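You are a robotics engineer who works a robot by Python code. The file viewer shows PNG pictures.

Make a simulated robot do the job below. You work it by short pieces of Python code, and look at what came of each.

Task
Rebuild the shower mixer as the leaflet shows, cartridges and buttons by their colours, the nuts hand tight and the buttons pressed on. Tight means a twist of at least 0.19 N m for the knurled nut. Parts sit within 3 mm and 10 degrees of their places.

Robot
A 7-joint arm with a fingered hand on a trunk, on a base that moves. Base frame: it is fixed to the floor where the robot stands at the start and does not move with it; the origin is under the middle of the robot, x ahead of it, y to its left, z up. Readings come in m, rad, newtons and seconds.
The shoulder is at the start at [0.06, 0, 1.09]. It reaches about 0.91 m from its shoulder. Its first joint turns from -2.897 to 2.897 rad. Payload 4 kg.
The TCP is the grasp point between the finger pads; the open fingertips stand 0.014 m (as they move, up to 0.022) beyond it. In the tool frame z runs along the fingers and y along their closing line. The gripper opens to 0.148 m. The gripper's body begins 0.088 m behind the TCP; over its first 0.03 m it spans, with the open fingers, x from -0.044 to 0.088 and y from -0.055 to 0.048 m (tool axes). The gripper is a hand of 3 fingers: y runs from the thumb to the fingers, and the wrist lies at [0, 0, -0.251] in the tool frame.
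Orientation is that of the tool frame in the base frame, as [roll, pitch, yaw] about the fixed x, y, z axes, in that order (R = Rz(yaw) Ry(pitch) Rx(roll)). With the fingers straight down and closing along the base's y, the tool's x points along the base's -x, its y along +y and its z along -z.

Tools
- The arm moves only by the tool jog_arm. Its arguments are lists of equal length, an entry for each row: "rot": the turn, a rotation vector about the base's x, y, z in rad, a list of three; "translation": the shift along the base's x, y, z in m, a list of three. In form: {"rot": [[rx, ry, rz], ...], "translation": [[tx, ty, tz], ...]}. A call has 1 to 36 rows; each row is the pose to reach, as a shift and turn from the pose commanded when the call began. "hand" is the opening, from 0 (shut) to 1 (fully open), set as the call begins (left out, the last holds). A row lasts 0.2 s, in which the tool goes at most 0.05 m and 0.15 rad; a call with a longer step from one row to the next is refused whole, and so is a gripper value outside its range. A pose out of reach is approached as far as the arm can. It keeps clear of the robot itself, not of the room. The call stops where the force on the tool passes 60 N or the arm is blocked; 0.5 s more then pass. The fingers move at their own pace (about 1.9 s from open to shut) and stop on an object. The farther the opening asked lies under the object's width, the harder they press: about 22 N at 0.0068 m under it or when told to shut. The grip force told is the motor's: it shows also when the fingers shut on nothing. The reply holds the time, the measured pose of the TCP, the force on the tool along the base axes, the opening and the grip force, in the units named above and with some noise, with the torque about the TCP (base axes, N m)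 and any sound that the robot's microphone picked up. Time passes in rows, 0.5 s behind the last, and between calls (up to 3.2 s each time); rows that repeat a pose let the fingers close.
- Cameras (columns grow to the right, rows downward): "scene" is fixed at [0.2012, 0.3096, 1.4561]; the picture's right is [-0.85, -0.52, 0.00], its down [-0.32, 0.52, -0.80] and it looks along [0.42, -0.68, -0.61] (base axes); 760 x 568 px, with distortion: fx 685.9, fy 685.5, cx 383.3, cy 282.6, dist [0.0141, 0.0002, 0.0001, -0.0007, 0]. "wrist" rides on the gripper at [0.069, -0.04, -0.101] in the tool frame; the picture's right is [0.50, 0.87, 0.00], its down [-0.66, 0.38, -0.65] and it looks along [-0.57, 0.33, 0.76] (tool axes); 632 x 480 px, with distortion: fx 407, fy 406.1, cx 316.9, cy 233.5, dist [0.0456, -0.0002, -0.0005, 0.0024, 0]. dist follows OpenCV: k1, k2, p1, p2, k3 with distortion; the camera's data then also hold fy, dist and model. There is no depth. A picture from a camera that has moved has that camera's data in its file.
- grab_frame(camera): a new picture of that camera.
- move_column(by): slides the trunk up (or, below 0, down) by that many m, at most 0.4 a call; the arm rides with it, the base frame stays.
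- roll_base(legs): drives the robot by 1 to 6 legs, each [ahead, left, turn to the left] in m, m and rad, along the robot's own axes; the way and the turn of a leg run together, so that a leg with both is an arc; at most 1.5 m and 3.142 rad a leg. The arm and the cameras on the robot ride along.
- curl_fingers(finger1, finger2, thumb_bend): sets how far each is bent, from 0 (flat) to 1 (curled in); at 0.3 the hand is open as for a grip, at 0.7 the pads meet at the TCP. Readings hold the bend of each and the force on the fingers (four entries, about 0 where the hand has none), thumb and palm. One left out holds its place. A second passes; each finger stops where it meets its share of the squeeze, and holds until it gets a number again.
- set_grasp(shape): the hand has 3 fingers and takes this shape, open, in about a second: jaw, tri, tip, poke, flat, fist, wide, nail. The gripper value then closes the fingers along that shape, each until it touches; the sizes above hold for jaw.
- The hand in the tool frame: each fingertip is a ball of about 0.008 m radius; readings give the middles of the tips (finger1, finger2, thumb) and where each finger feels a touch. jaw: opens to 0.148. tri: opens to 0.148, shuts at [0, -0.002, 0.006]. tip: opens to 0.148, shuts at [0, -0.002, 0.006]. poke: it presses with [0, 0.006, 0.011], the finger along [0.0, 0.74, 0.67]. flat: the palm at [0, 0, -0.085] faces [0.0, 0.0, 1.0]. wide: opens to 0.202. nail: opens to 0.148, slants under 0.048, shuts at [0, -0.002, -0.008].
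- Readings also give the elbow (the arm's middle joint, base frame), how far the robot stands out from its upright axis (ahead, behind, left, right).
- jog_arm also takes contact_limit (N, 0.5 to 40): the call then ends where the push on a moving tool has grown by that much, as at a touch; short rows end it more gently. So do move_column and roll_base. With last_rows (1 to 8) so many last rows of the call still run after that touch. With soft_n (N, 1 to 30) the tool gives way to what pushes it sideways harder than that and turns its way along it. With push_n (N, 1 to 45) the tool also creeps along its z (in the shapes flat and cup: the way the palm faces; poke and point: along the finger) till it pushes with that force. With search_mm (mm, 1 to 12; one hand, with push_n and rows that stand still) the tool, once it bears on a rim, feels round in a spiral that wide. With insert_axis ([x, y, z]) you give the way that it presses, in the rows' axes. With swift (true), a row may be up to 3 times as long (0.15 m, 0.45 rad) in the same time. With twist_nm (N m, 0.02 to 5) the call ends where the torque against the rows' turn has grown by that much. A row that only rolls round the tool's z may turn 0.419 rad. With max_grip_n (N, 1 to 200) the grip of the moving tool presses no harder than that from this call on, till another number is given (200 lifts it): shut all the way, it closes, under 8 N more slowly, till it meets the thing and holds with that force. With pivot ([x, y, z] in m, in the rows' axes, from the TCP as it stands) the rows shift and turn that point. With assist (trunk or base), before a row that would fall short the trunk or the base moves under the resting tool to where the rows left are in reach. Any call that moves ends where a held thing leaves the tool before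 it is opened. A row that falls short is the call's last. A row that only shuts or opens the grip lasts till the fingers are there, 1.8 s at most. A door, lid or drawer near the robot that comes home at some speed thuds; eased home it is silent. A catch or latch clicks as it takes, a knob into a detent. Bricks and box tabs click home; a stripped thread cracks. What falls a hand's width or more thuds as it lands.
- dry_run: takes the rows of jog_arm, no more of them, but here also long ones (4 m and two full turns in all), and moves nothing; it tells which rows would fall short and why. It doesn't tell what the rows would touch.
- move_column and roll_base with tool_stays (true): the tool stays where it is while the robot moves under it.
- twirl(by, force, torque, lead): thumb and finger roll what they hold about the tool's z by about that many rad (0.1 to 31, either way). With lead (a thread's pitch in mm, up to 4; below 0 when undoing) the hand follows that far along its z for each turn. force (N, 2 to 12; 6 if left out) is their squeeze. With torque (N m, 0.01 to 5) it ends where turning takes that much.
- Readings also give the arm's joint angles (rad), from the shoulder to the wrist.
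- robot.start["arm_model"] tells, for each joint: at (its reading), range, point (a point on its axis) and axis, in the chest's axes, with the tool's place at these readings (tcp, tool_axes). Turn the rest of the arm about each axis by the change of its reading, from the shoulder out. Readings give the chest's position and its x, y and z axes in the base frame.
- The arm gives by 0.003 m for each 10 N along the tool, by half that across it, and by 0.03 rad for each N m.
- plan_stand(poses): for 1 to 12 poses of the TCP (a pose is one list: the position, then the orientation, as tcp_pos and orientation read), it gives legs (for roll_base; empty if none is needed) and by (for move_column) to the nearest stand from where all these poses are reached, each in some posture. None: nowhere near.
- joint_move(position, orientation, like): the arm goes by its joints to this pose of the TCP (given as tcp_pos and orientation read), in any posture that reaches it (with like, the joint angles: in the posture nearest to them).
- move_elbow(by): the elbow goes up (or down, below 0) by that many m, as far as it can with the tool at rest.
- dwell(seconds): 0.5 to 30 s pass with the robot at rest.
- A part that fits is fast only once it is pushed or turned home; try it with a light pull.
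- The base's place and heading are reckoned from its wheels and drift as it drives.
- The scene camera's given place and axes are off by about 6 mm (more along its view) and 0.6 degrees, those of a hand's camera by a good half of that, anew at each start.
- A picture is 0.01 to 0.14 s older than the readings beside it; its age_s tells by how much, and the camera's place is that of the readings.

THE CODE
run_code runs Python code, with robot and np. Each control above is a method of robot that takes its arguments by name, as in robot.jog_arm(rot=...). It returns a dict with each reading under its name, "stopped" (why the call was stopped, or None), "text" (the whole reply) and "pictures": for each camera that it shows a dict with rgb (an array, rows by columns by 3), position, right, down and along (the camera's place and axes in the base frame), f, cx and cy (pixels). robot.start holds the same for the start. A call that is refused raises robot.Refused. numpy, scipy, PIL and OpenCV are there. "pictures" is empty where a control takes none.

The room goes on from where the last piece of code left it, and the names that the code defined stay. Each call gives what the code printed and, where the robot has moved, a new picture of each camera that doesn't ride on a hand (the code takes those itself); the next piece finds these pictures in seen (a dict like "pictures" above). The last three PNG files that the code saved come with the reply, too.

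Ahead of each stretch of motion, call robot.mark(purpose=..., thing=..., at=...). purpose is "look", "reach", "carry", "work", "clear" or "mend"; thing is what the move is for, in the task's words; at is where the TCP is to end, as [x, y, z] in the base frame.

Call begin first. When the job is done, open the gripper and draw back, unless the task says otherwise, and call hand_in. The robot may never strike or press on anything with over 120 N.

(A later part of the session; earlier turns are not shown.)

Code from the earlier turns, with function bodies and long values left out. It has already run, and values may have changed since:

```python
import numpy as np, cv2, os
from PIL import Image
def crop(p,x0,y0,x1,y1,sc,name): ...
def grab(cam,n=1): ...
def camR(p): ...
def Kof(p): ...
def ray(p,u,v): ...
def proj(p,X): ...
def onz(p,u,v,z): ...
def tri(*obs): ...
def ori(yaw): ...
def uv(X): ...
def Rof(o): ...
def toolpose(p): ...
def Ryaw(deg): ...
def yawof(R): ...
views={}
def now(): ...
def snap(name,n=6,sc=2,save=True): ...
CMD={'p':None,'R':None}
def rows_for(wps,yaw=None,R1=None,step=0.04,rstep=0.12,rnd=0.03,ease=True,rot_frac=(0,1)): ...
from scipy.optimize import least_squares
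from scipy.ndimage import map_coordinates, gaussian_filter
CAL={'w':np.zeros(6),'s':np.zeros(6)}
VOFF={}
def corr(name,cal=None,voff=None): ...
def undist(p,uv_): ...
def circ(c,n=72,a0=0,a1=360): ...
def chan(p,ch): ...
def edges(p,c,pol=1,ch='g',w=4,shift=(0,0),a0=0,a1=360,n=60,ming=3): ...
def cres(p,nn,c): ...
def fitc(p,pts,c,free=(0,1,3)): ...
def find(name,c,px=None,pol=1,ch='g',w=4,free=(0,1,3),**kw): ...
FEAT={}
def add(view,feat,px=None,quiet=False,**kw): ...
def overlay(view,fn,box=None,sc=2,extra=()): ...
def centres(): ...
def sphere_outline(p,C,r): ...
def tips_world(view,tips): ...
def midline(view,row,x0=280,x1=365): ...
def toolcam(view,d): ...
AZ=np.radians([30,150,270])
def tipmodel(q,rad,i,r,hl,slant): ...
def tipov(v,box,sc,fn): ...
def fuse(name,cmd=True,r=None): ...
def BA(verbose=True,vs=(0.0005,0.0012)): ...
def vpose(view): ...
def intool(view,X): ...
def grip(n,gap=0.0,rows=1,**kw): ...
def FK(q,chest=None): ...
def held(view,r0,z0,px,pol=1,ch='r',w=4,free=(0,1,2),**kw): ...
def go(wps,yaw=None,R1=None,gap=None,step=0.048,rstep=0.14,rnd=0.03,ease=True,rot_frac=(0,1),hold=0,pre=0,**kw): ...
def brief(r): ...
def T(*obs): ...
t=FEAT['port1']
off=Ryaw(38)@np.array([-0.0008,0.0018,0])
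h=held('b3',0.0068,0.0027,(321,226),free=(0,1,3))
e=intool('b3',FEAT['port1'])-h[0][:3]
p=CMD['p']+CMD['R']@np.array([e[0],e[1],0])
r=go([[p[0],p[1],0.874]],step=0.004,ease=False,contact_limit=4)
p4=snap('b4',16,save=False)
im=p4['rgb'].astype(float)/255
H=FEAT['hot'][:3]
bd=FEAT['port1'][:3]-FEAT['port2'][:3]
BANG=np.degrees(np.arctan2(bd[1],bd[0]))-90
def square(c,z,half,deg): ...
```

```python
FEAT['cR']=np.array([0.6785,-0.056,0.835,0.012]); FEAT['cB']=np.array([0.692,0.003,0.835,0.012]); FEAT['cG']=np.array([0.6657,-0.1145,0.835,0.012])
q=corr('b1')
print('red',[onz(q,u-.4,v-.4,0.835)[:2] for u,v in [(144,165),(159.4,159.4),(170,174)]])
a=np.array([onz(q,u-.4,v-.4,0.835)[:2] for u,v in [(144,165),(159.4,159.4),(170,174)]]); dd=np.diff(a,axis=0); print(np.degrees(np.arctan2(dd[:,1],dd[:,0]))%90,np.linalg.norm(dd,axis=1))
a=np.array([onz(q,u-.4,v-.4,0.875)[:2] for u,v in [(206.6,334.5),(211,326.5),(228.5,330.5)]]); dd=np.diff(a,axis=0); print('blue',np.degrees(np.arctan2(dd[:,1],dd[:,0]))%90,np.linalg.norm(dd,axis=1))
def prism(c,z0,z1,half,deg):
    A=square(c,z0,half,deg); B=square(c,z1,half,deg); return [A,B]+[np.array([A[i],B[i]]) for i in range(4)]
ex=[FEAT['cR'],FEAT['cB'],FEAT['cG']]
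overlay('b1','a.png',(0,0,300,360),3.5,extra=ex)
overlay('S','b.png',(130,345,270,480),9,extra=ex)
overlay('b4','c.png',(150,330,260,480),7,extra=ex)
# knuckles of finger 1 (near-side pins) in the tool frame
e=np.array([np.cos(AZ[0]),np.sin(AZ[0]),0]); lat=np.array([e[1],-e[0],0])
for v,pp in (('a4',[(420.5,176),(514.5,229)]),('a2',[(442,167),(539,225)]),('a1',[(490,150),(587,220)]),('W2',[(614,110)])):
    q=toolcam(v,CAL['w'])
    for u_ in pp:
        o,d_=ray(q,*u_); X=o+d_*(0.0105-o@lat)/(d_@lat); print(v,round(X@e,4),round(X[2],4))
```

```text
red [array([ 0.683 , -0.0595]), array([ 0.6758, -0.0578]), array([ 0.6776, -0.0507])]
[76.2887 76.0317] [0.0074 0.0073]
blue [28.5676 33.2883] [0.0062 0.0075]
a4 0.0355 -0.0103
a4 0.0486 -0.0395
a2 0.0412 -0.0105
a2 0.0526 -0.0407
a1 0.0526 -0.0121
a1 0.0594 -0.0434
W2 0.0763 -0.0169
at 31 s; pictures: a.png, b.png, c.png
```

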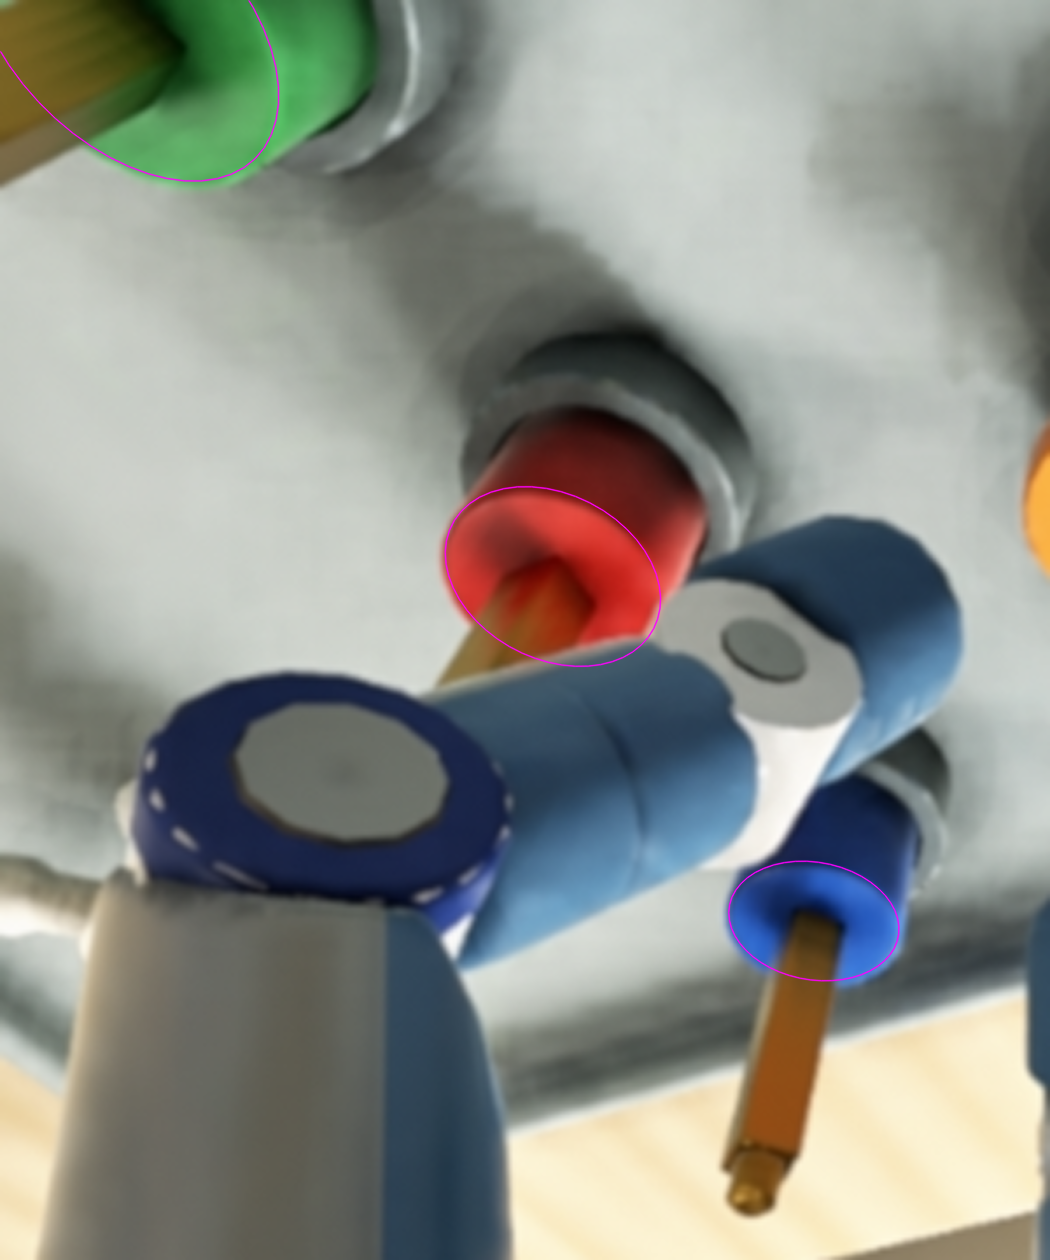

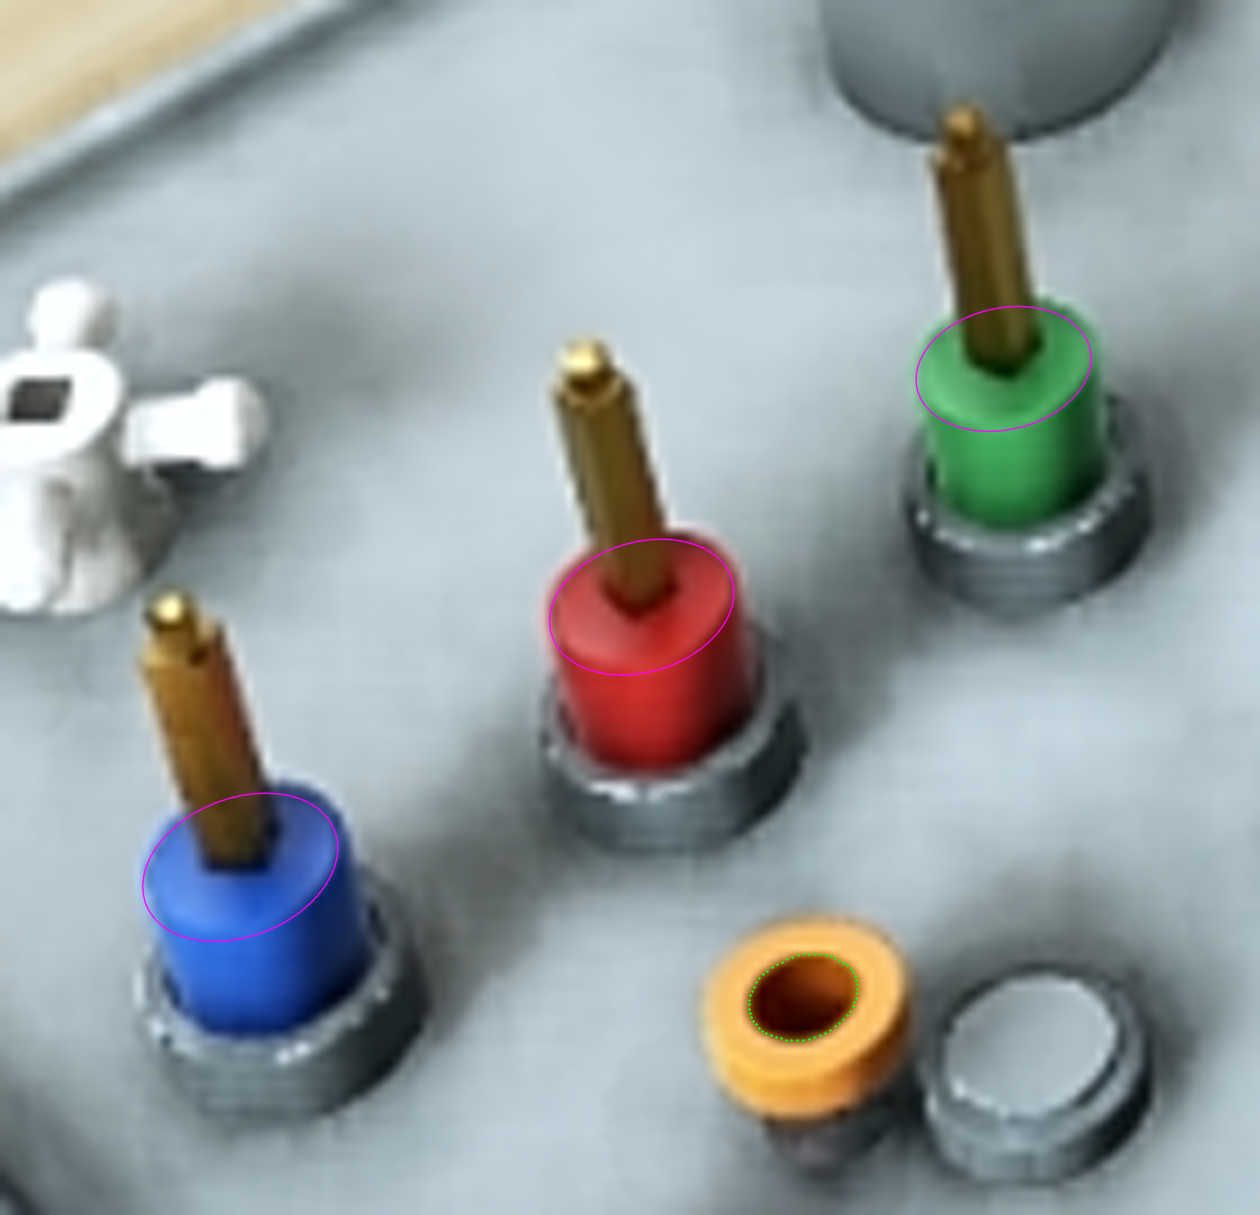

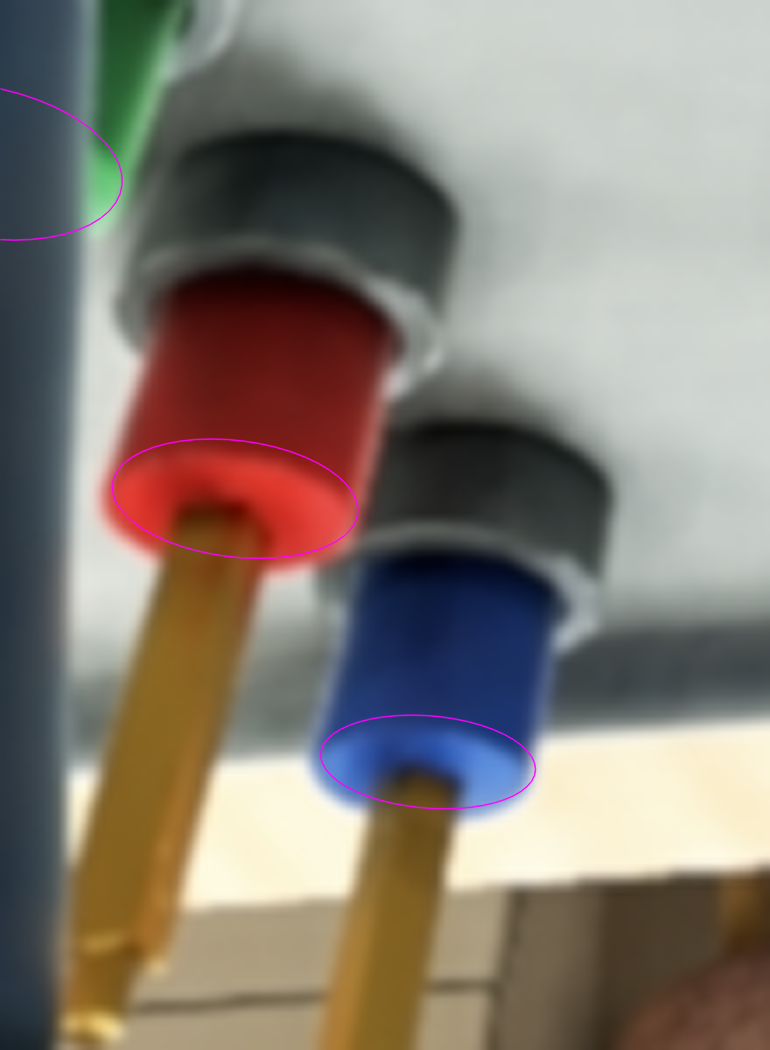

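```python
for k in ('cR','cB','cG'): FEAT[k][2]=0.836
p=CMD['p']
robot.mark(purpose='clear',thing='second orange filter',at=[float(p[0]),float(p[1]),0.91])
r=go([[p[0],p[1],0.908]],gap=0.036,pre=2,step=0.03)
c=FEAT['cR']
robot.mark(purpose='reach',thing='red cartridge',at=[float(c[0]),float(c[1]),0.838])
r=go([[0.60,-0.125,0.925],[c[0],c[1],0.91]],yaw=18,rnd=0.05)
snap('c1'); fuse('c1')
overlay('c1','a.png',(230,60,420,260),6,extra=[FEAT['cR']]+prism(FEAT['cR'],0.836,0.875,0.0038,76))
```

```text
t 32.8 tcp [ 0.5165 -0.1991  0.9071] cmd [ 0.5174 -0.1998  0.908 ] yaw 38.0 tilt [-0.0035 -0.0028] F [-0.8, 0.5, 0.6] T [-0.02, -0.01, -0.02] gap 0.0345 grip 0.1 [0.1, 0.1, 0.0, 0.0, 0.0, 0.0]
   | joints allow a turn about the tool's z of: [6.109, -1.92]
t 34.5 tcp [ 0.6781 -0.0551  0.9097] cmd [ 0.6785 -0.056   0.91  ] yaw 18.0 tilt [-0.001   0.0044] F [-0.7, 0.6, -0.4] T [0.01, 0.01, -0.02] gap 0.0345 grip 0.0 [0.1, 0.0, 0.1, 0.0, 0.0, 0.0]
   | joints allow a turn about the tool's z of: [5.236, -2.094]
at 34 s; pictures: scene, w_c1.png, a.png
```

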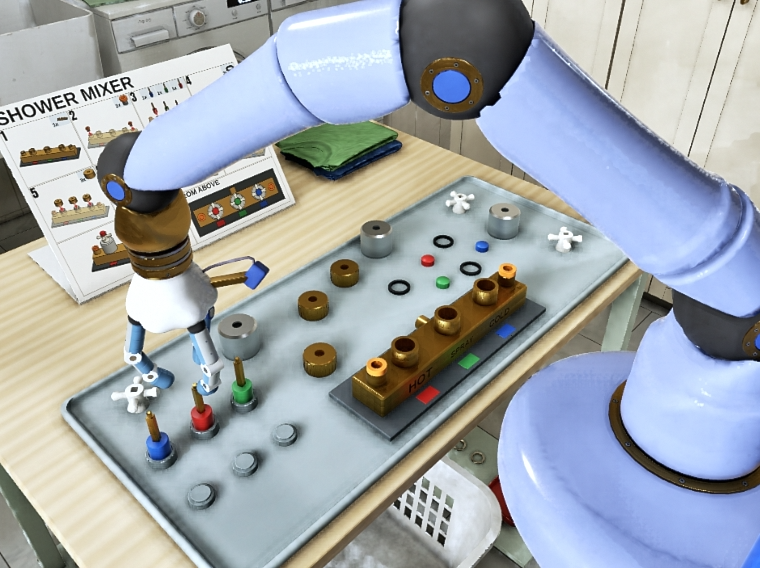

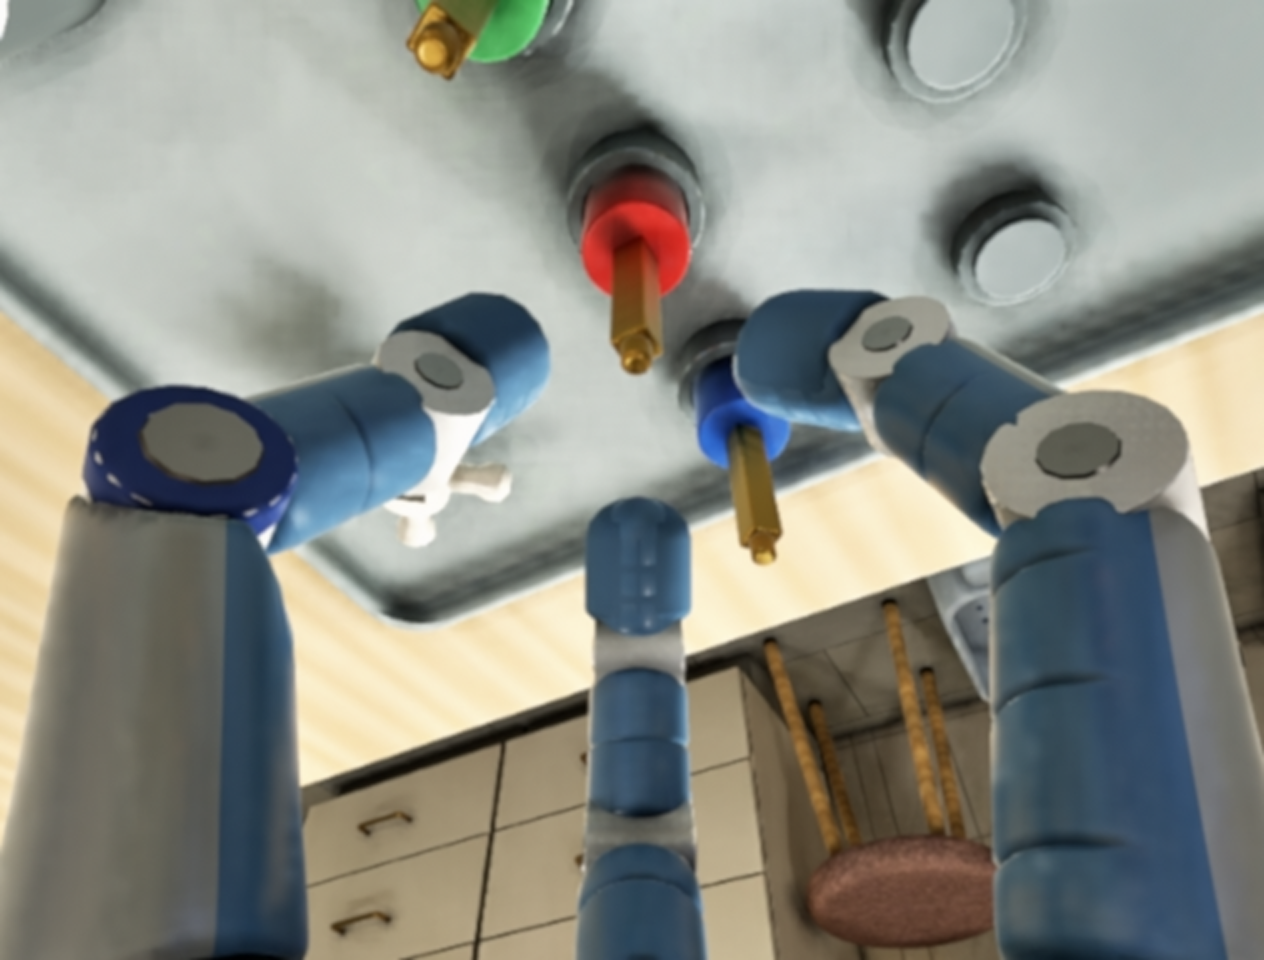

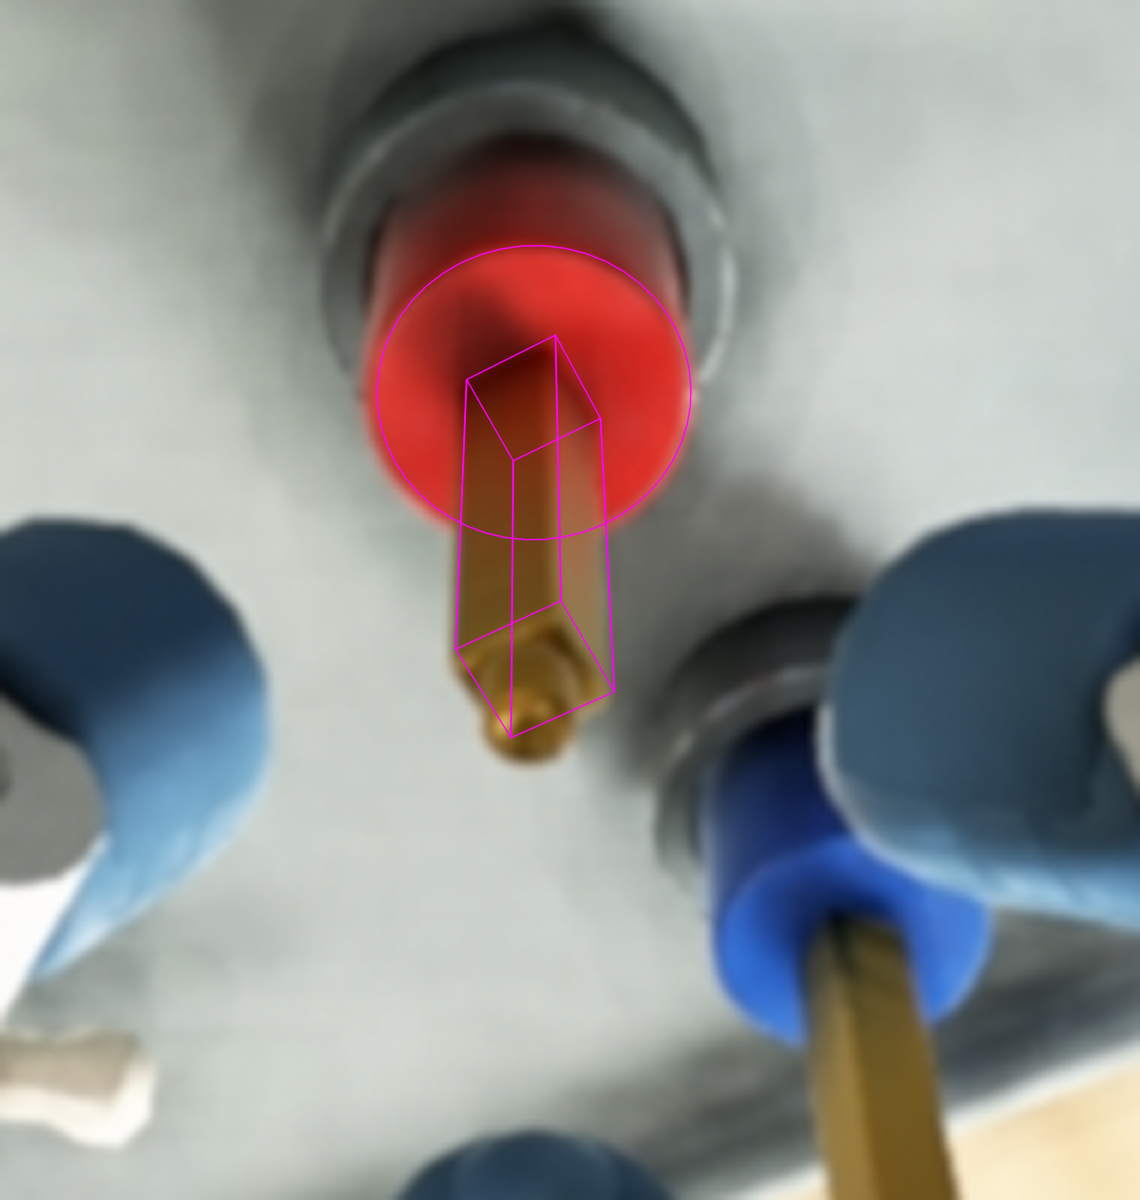

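```python
def intool_c(view,c): return intool(view,c)
c,pts,e=find('c1',FEAT['cR'],pol=-1,ch='r',a0=85,a1=375,w=3); print(c,len(pts))
c,pts,e=find('c1',FEAT['cR'],pol=-1,ch='rg',a0=85,a1=375,w=3); print(c,len(pts))
q=corr('c1'); a=np.array([onz(q,u/2-.25,v/2-.25,0.876)[:2] for u,v in [(407,43),(430,4),(475,38),(450,80),(407,43)]]); dd=np.diff(a,axis=0); print('green',np.degrees(np.arctan2(dd[:,1],dd[:,0]))%90,np.linalg.norm(dd,axis=1),a[:4].mean(0))
e=intool('c1',c); print(e)
p=CMD['p']+CMD['R']@np.array([e[0]+0.0005,e[1]-0.0008,0])
r=go([[p[0],p[1],0.885],[p[0],p[1],0.838]],step=0.02,rnd=0.01)
snap('c2',save=False); fuse('c2')
r=grip(12)
assert 0.018<r['finger_gap']<0.026
snap('c3',save=False); fuse('c3')
crop(views['c2'],240,150,400,390,5,'a.png'); crop(views['c3'],240,150,400,390,5,'b.png')
```

```text
[ 0.6794 -0.0558  0.836   0.0125] 48
[ 0.679  -0.0561  0.836   0.0124] 59
green [ 8.0477 12.1291  9.6949  6.4815] [0.0066 0.0073 0.0074 0.0075] [ 0.6656 -0.115 ]
[-0.0008 -0.0009  0.0738]
t 36.0 tcp [ 0.6787 -0.0575  0.8377] cmd [ 0.6793 -0.0575  0.838 ] yaw 18.0 tilt [0.0011 0.0022] F [-0.7, 0.1, 0.1] T [0.01, 0.01, 0.01] gap 0.0345 grip 0.1 [0.0, 0.0, 0.1, 0.0, 0.0, 0.1]
   | joints allow a turn about the tool's z of: [5.236, -2.094]
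t 37.1 tcp [ 0.6788 -0.0573  0.8378] cmd [ 0.6793 -0.0575  0.838 ] yaw 18.0 tilt [0.0013 0.002 ] F [0.0, 0.9, 0.7] T [-0.02, 0.01, 0.03] gap 0.0194 grip 12.2 [10.1, 10.4, 0.0, 0.0, 10.0, 0.0]
   | mean force: [-0.23, 0.03, 0.35]
   | touch: [[0.0108, 0.0075, 0.0063], [-0.0109, 0.0072, 0.0062], [-0.0001, -0.011, 0.0066]]
   | joints allow a turn about the tool's z of: [5.236, -2.094]
[[0.0162, 0.0091, 0.0058], [-0.0143, 0.0081, 0.006], [-0.0001, -0.0165, 0.0065]]
at 37 s; pictures: scene, a.png, b.png
```

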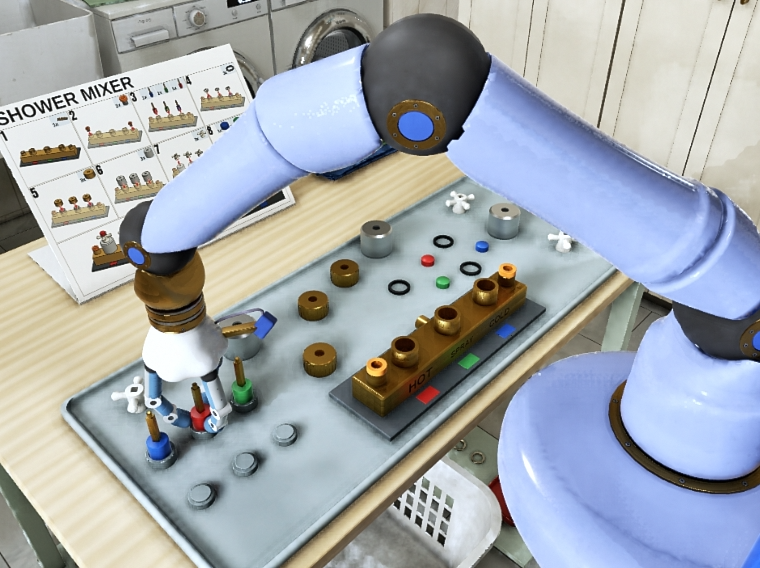

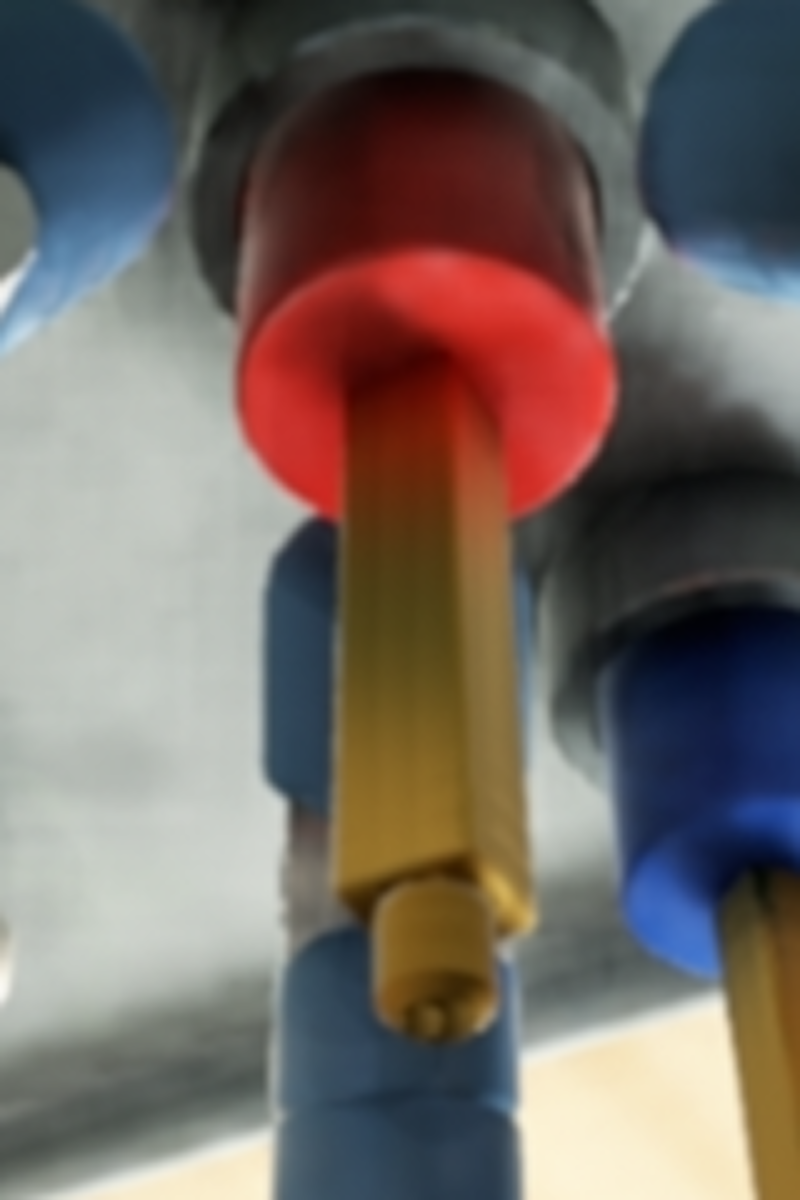

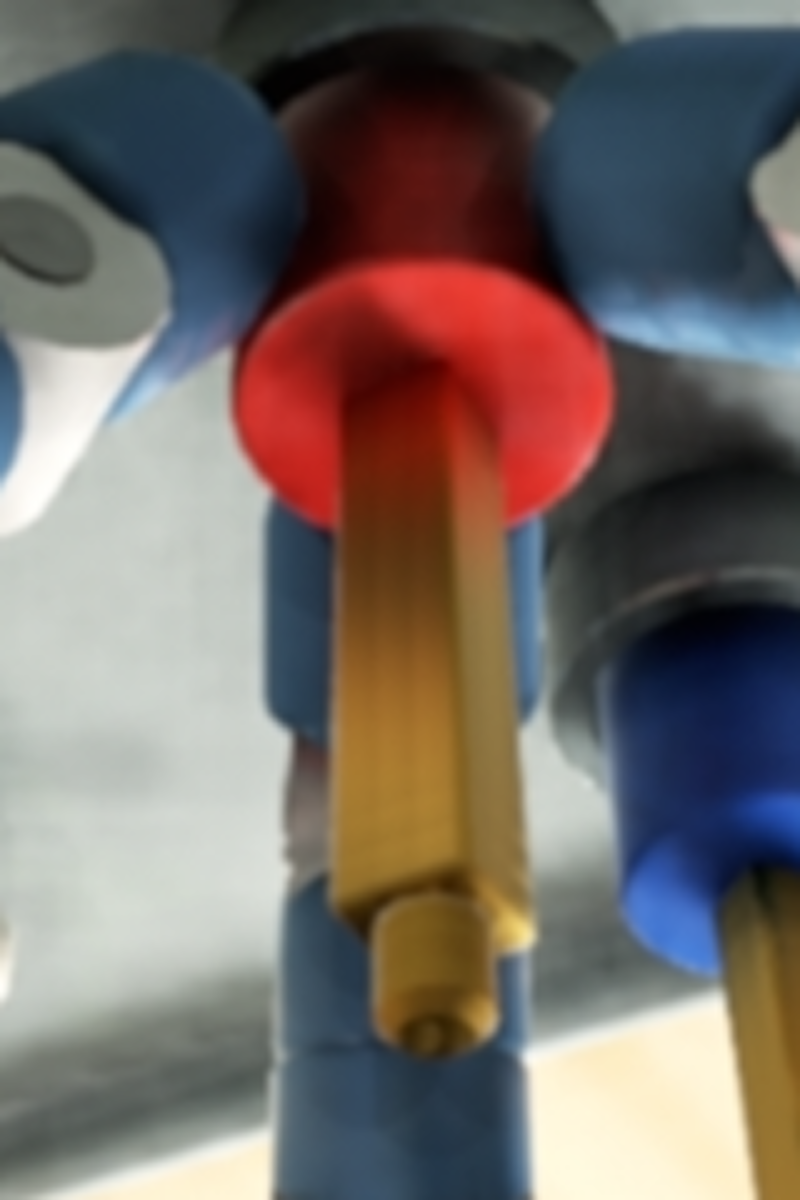

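```python
def stem_fit(view,c,th0,zs=(-0.018,-0.034),w=3,half0=0.00375,show=None):
    """square stem in the tool frame; c: centre of the body's top; returns lateral centre, half width, angle (tool)"""
    q=toolcam(view,CAL['w']); im=gaussian_filter(q['rgb'].astype(float),(1.5,0.5,0)); x=np.array([0.,half0,th0]); lat=np.array([0.5,0.866])
    zz=np.linspace(zs[0],zs[1],14)+c[2]
    def cor(x,z):
        S=square(c[:2]+lat*x[0],z,x[1],x[2]); dcam=np.linalg.norm(S[:,:2]-q['position'][:2],axis=1); return S,dcam
    S,dc=cor(x,0); idx=[i for i in range(4) if i!=dc.argmax()]
    for ww in (w,2,1.5):
        E=[]
        for z in zz:
            S,_=cor(x,z); a=proj(q,S)
            for i in idx:
                s=np.arange(-ww,ww+.01,.125); pr=np.array([map_coordinates(im[...,k],[np.full(len(s),a[i,1]),a[i,0]+s],order=3,prefilter=False) for k in range(3)])
                g=np.linalg.norm(np.gradient(pr,s,axis=1),axis=0); j=g.argmax()
                if 0<j<len(s)-1:
                    wt=np.clip(g-0.7*g[j],0,None)*(np.abs(s-s[j])<2); E.append((z,i,a[i,0]+(wt*s).sum()/wt.sum()))
        f=lambda x:np.array([proj(q,cor(x,z)[0][i])[0,0]-u for z,i,u in E])
        s_=least_squares(f,x,loss='cauchy',f_scale=.3,x_scale=[1e-3,1e-3,5]); x=s_.x
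    return x,len(E),float(np.sqrt(np.mean(np.clip(s_.fun,-1,1)**2)))
def ovtool(view,extra,box,sc,fn):
    q=toolcam(view,CAL['w']); x0,y0,x1,y1=box
    im=cv2.resize(np.ascontiguousarray(q['rgb'][y0:y1,x0:x1]),None,fx=sc,fy=sc,interpolation=cv2.INTER_CUBIC)
    for X in extra:
        X=np.array(X,float); X=circ(X,48) if X.ndim==1 else X
        cv2.polylines(im,[np.round(((proj(q,X)-[x0,y0]+.5)*sc-.5)*16).astype(np.int32)],True,(255,0,255),1,cv2.LINE_AA,4)
    Image.fromarray(im).save(fn)
# tool angle a <-> world angle: world = yaw+180-a
for v in ('c2','c3'):
    h=held(v,0.0122,0.0018,(325,228),pol=-1,ch='r',a0=185,a1=475,free=(0,1,3)); s=stem_fit(v,h[0],(18+180-75)%90); print(v,h,s,(18+180-s[0][2])%90)
t=FEAT['hot']; p=CMD['p']
robot.mark(purpose='carry',thing='red cartridge',at=[float(t[0]),float(t[1]),0.886])
yw=18+((BANG-(18+180-s[0][2])+45)%90-45); print('yaw',yw)
off=Ryaw(yw)@np.array([h[0][0],h[0][1],0])
r=go([[p[0],p[1],0.865]],step=0.015,ease=False) if False else None
r=go([[p[0],p[1],0.935],[t[0]-off[0],t[1]-off[1],0.945]],yaw=yw,rot_frac=(0.3,1),rnd=0.04,step=0.04)
snap('c4'); fuse('c4')
add('c4','hot',ch='r',w=5); BA(['hot'])
h=held('c4',0.0122,0.0016,(325,228),pol=-1,ch='r',a0=185,a1=475,free=(0,1,3)); s=stem_fit('c4',h[0],s[0][2]); print(h,s,(yw+180-s[0][2])%90)
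print(intool('c4',FEAT['hot']))
ovtool('c4',[h[0]]+prism(h[0],h[0][2],h[0][2]-0.041,s[0][1],s[0][2])+[np.r_[h[0][:2],h[0][2]+0.026,0.0122],square(h[0],h[0][2]+0.033,0.0078,s[0][2])],(240,80,400,390),4,'a.png')
```

```text
c2 (array([-0.0007,  0.0022,  0.0018,  0.0122]), 57, 0.54) (array([-0.0005,  0.004 , 33.0084]), 42, 0.2898741558503288) 74.99155177674425
c3 (array([-0.0015,  0.0023,  0.0018,  0.0123]), 60, 0.58) (array([-0.0003,  0.004 , 33.9492]), 40, 0.2724835394418246) 74.05083116826907
yaw 21.258660177874958
t 40.0 tcp [ 0.506  -0.2497  0.9448] cmd [ 0.5066 -0.2509  0.945 ] yaw 21.2 tilt [0.0038 0.0011] F [-1.0, 1.1, -0.4] T [0.03, 0.01, 0.05] gap 0.0194 grip 11.7 [10.8, 11.9, 0.1, 0.0, 10.7, 0.0]
   | touch: [[0.0106, 0.0063, 0.0052], [-0.0112, 0.0062, 0.0058], [0.0007, -0.0114, 0.0063]]
   | joints allow a turn about the tool's z of: [6.109, -1.047]
c4 hot [ 0.5068 -0.2476  0.8729  0.0128] 56 rms 0.11
cost 18.4 292 w [-0.0015 -0.0037 -0.0029  0.0033  0.0016 -0.0042] +- [0.0005 0.0007 0.0007 0.0011 0.0011 0.0013]
b1 rms 0.00 [ 0.0001 -0.0001 -0.     -0.0001 -0.0001 -0.0001] []
b3 rms 0.04 [ 0.0002  0.0005  0.0004  0.0006 -0.0004 -0.0001] []
b4 rms 0.04 [ 0.0004 -0.0008 -0.0001 -0.0004 -0.0002 -0.0001] []
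c4 rms 0.02 [ 0.0003 -0.0003 -0.0001 -0.0003 -0.0002 -0.0002] []
hot [ 0.5071 -0.2481  0.8729] +- [0.0006 0.0006 0.0009] r 0.0126
(array([-0.001 ,  0.0025,  0.0016,  0.0124]), 37, 0.49) (array([-0.0007,  0.004 , 35.194 ]), 39, 0.3241136634851286) 76.0646610147424
[-0.0014  0.0019  0.0719]
at 40 s; pictures: scene, w_c4.png, a.png
```

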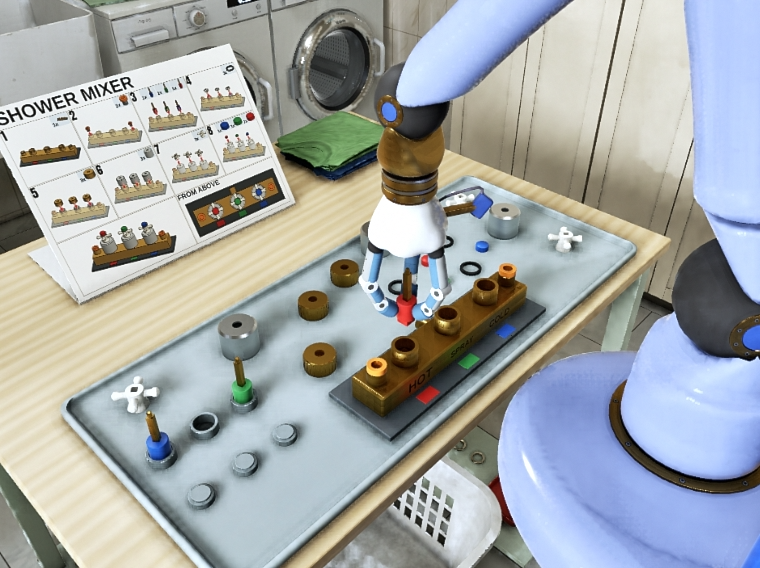

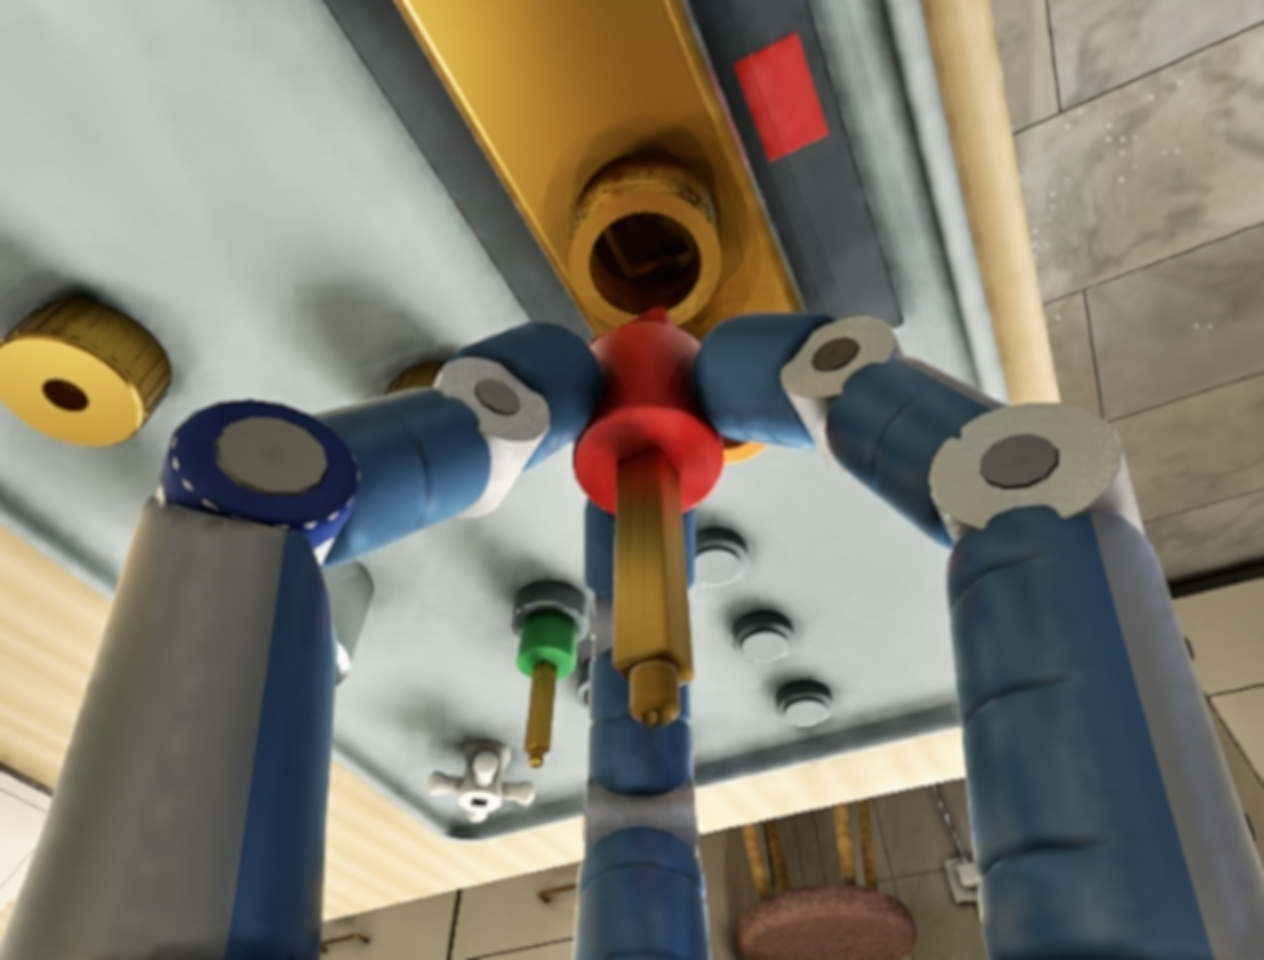

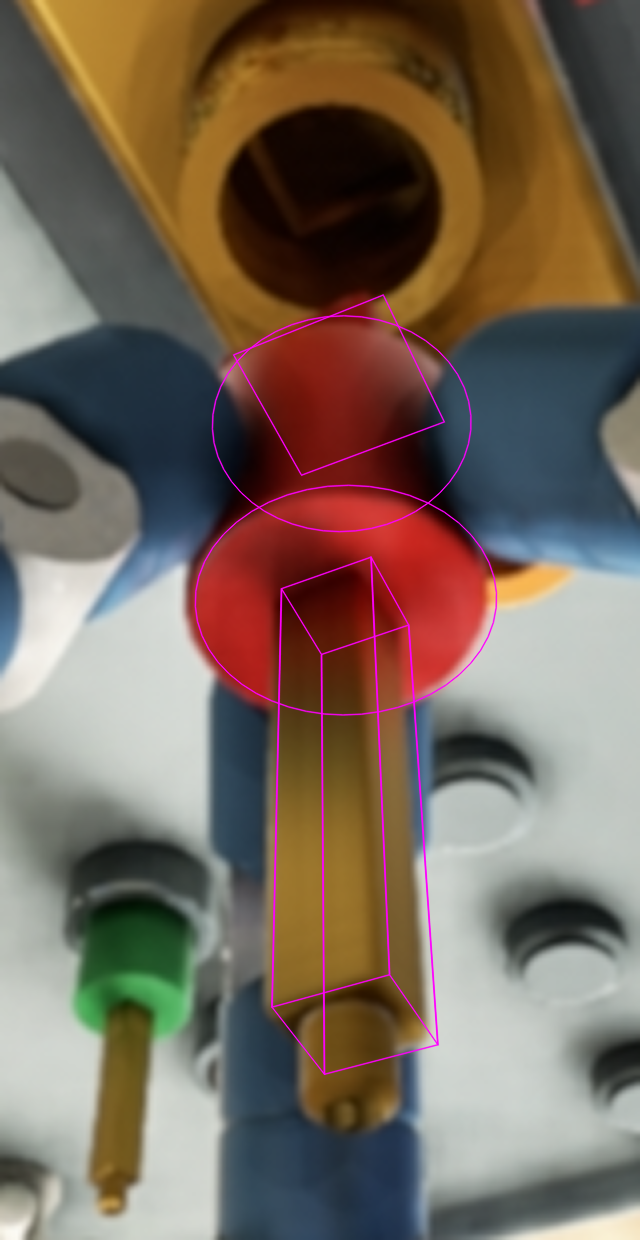

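```python
p=CMD['p']
r=go([[p[0],p[1],0.912]],yaw=22,step=0.02)
r=go([[p[0],p[1],0.882]],step=0.004,ease=False,contact_limit=4)
snap('c5'); fuse('c5',False)
h=held('c5',0.0122,0.0016,(325,228),pol=-1,ch='r',a0=185,a1=475,free=(0,1,3)); print(h)
```

```text
t 40.8 tcp [ 0.5058 -0.2501  0.9123] cmd [ 0.5066 -0.2509  0.912 ] yaw 21.9 tilt [0.003  0.0016] F [0.0, 0.7, -0.8] T [0.0, 0.02, 0.01] gap 0.0194 grip 11.9 [11.6, 11.8, 0.0, 0.1, 10.5, 0.0]
   | touch: [[0.0111, 0.007, 0.0058], [-0.0108, 0.0071, 0.0059], [0.0004, -0.0112, 0.0061]]
   | joints allow a turn about the tool's z of: [6.109, -1.047]
t 42.8 tcp [ 0.5065 -0.2504  0.8904] cmd [ 0.5066 -0.2509  0.8904] yaw 21.9 tilt [0.0034 0.0014] F [0.3, 1.6, 1.6] T [0.03, 0.01, 0.01] gap 0.0194 grip 12.1 [13.5, 13.0, 0.0, 0.1, 10.7, 0.1]
   | touch: [[0.0108, 0.0069, 0.0059], [-0.0109, 0.0069, 0.0063], [-0.0006, -0.0107, 0.0058]]
   | joints allow a turn about the tool's z of: [6.109, -2.094]
   | stopped in row 8: the force on the tool changed by as much as was asked; the commanded pose now lies on the row's line, as far along as the tool got
(array([-0.0019,  0.0026,  0.0016,  0.0125]), 59, 0.44)
at 43 s; pictures: scene, w_c5.png
```

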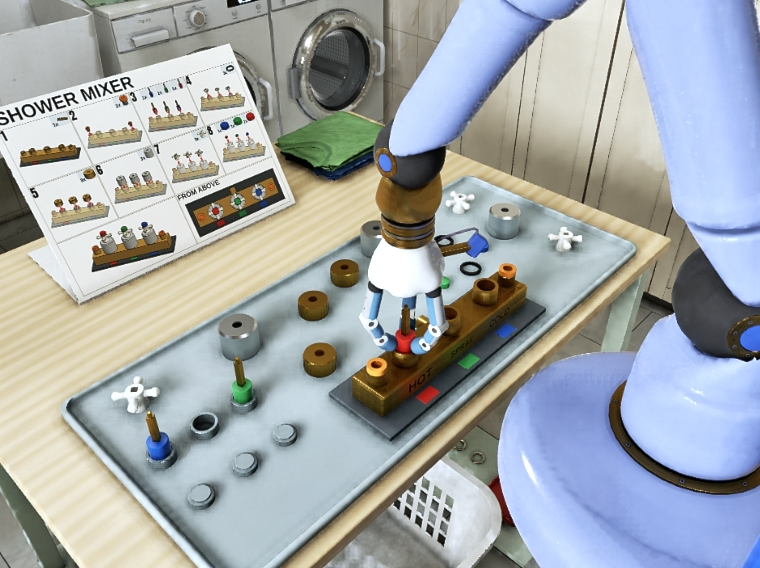

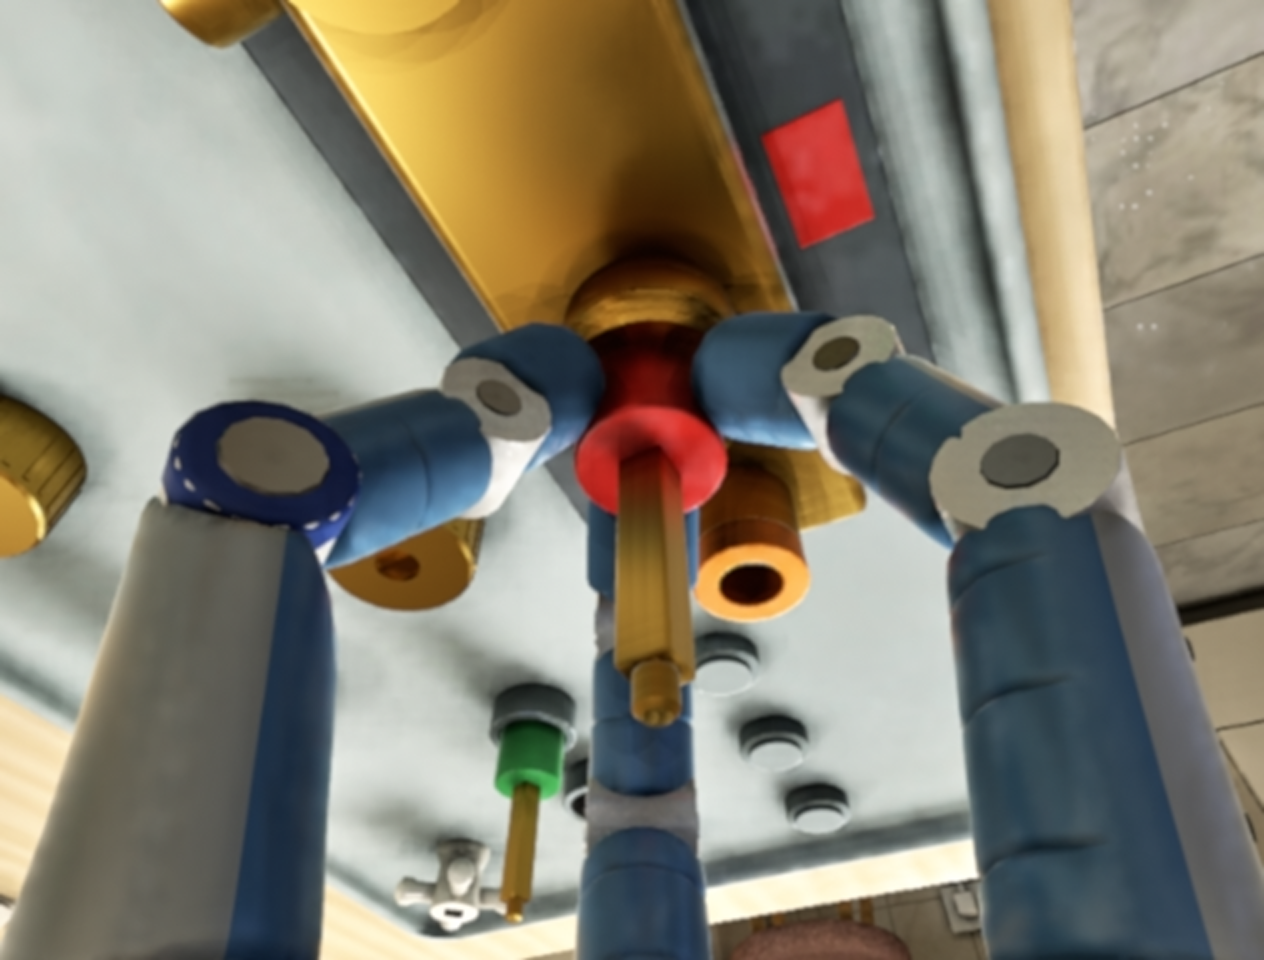

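```python
print('h3 top',T(('S',565.5,234),('W2',175,91),('W1',151.5,154.5)))
print('h2 top',T(('S',459.7,196.4),('W2',142,238),('W1',127.5,275.5)))
print('body corner',T(('S',353,376.5),('b3',276,154)),T(('S',382.7,399),('b3',382.5,139)))
print('plate corner',T(('S',329,394),('b3',242,154)),T(('S',390.5,438),('b3',426,128)))
q=corr('b4'); H=FEAT['hot']
for nm,u,v in (('top corner',430,597),('floor corner',447,522),('top corner R',820,528),('floor corner R',815,478)):
    o,d_=ray(q,210+(u+.5)/7-.5,(v+.5)/7-.5)
    for dep in (0.012,0.016,0.02,0.024,0.028):
        X=o+d_*(H[2]-dep-o[2])/d_[2]-H[:3]; a=np.radians(BANG); print(nm,dep,np.round([X[0]*np.cos(a)+X[1]*np.sin(a),-X[0]*np.sin(a)+X[1]*np.cos(a)],4))
c,pts,e=find('b4g',np.r_[H[:2],H[2]-0.016,0.0127],pol=1,ch='r',a0=-10,a1=90,free=(2,),w=4); print('shoulder depth',H[2]-c[2],len(pts))
Sx=grab('scene',8); crop(Sx,360,285,450,385,10,'a.png')
crop(views['c4'],270,90,380,190,9,'b.png')
```

```text
h3 top (array([ 0.4317, -0.6621,  0.8313]), [0.00020214687848811773, 0.0002622158896647518, 0.0003469036028048184])
h2 top (array([ 0.6361, -0.6832,  0.832 ]), [0.0001967323702997367, 0.0011216200575123907, 0.0012214462564282067])
body corner (array([ 0.5471, -0.1885,  0.8478]), [0.0007965724389917314, 0.0007965724389919554]) (array([ 0.4956, -0.1757,  0.8466]), [1.9394642323553434e-05, 1.9394642323529998e-05])
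plate corner (array([ 0.5783, -0.1778,  0.8098]), [0.0010010436309809882, 0.0010010436309809572]) (array([ 0.4719, -0.154 ,  0.8121]), [5.0853753572567e-05, 5.08537535724953e-05])
top corner 0.012 [0.0078 0.0074]
top corner 0.016 [0.0085 0.0089]
top corner 0.02 [0.0092 0.0103]
top corner 0.024 [0.0099 0.0117]
top corner 0.028 [0.0106 0.0131]
floor corner 0.012 [0.0064 0.0046]
floor corner 0.016 [0.0071 0.0059]
floor corner 0.02 [0.0077 0.0073]
floor corner 0.024 [0.0084 0.0086]
floor corner 0.028 [0.009  0.0099]
top corner R 0.012 [-0.0083  0.0072]
top corner R 0.016 [-0.0082  0.0086]
top corner R 0.02 [-0.008  0.01 ]
top corner R 0.024 [-0.0079  0.0114]
top corner R 0.028 [-0.0077  0.0128]
floor corner R 0.012 [-0.0084  0.0053]
floor corner R 0.016 [-0.0083  0.0066]
floor corner R 0.02 [-0.0081  0.008 ]
floor corner R 0.024 [-0.008   0.0093]
floor corner R 0.028 [-0.0078  0.0106]
shoulder depth 0.015097613861388415 55
at 43 s; pictures: a.png, b.png
```

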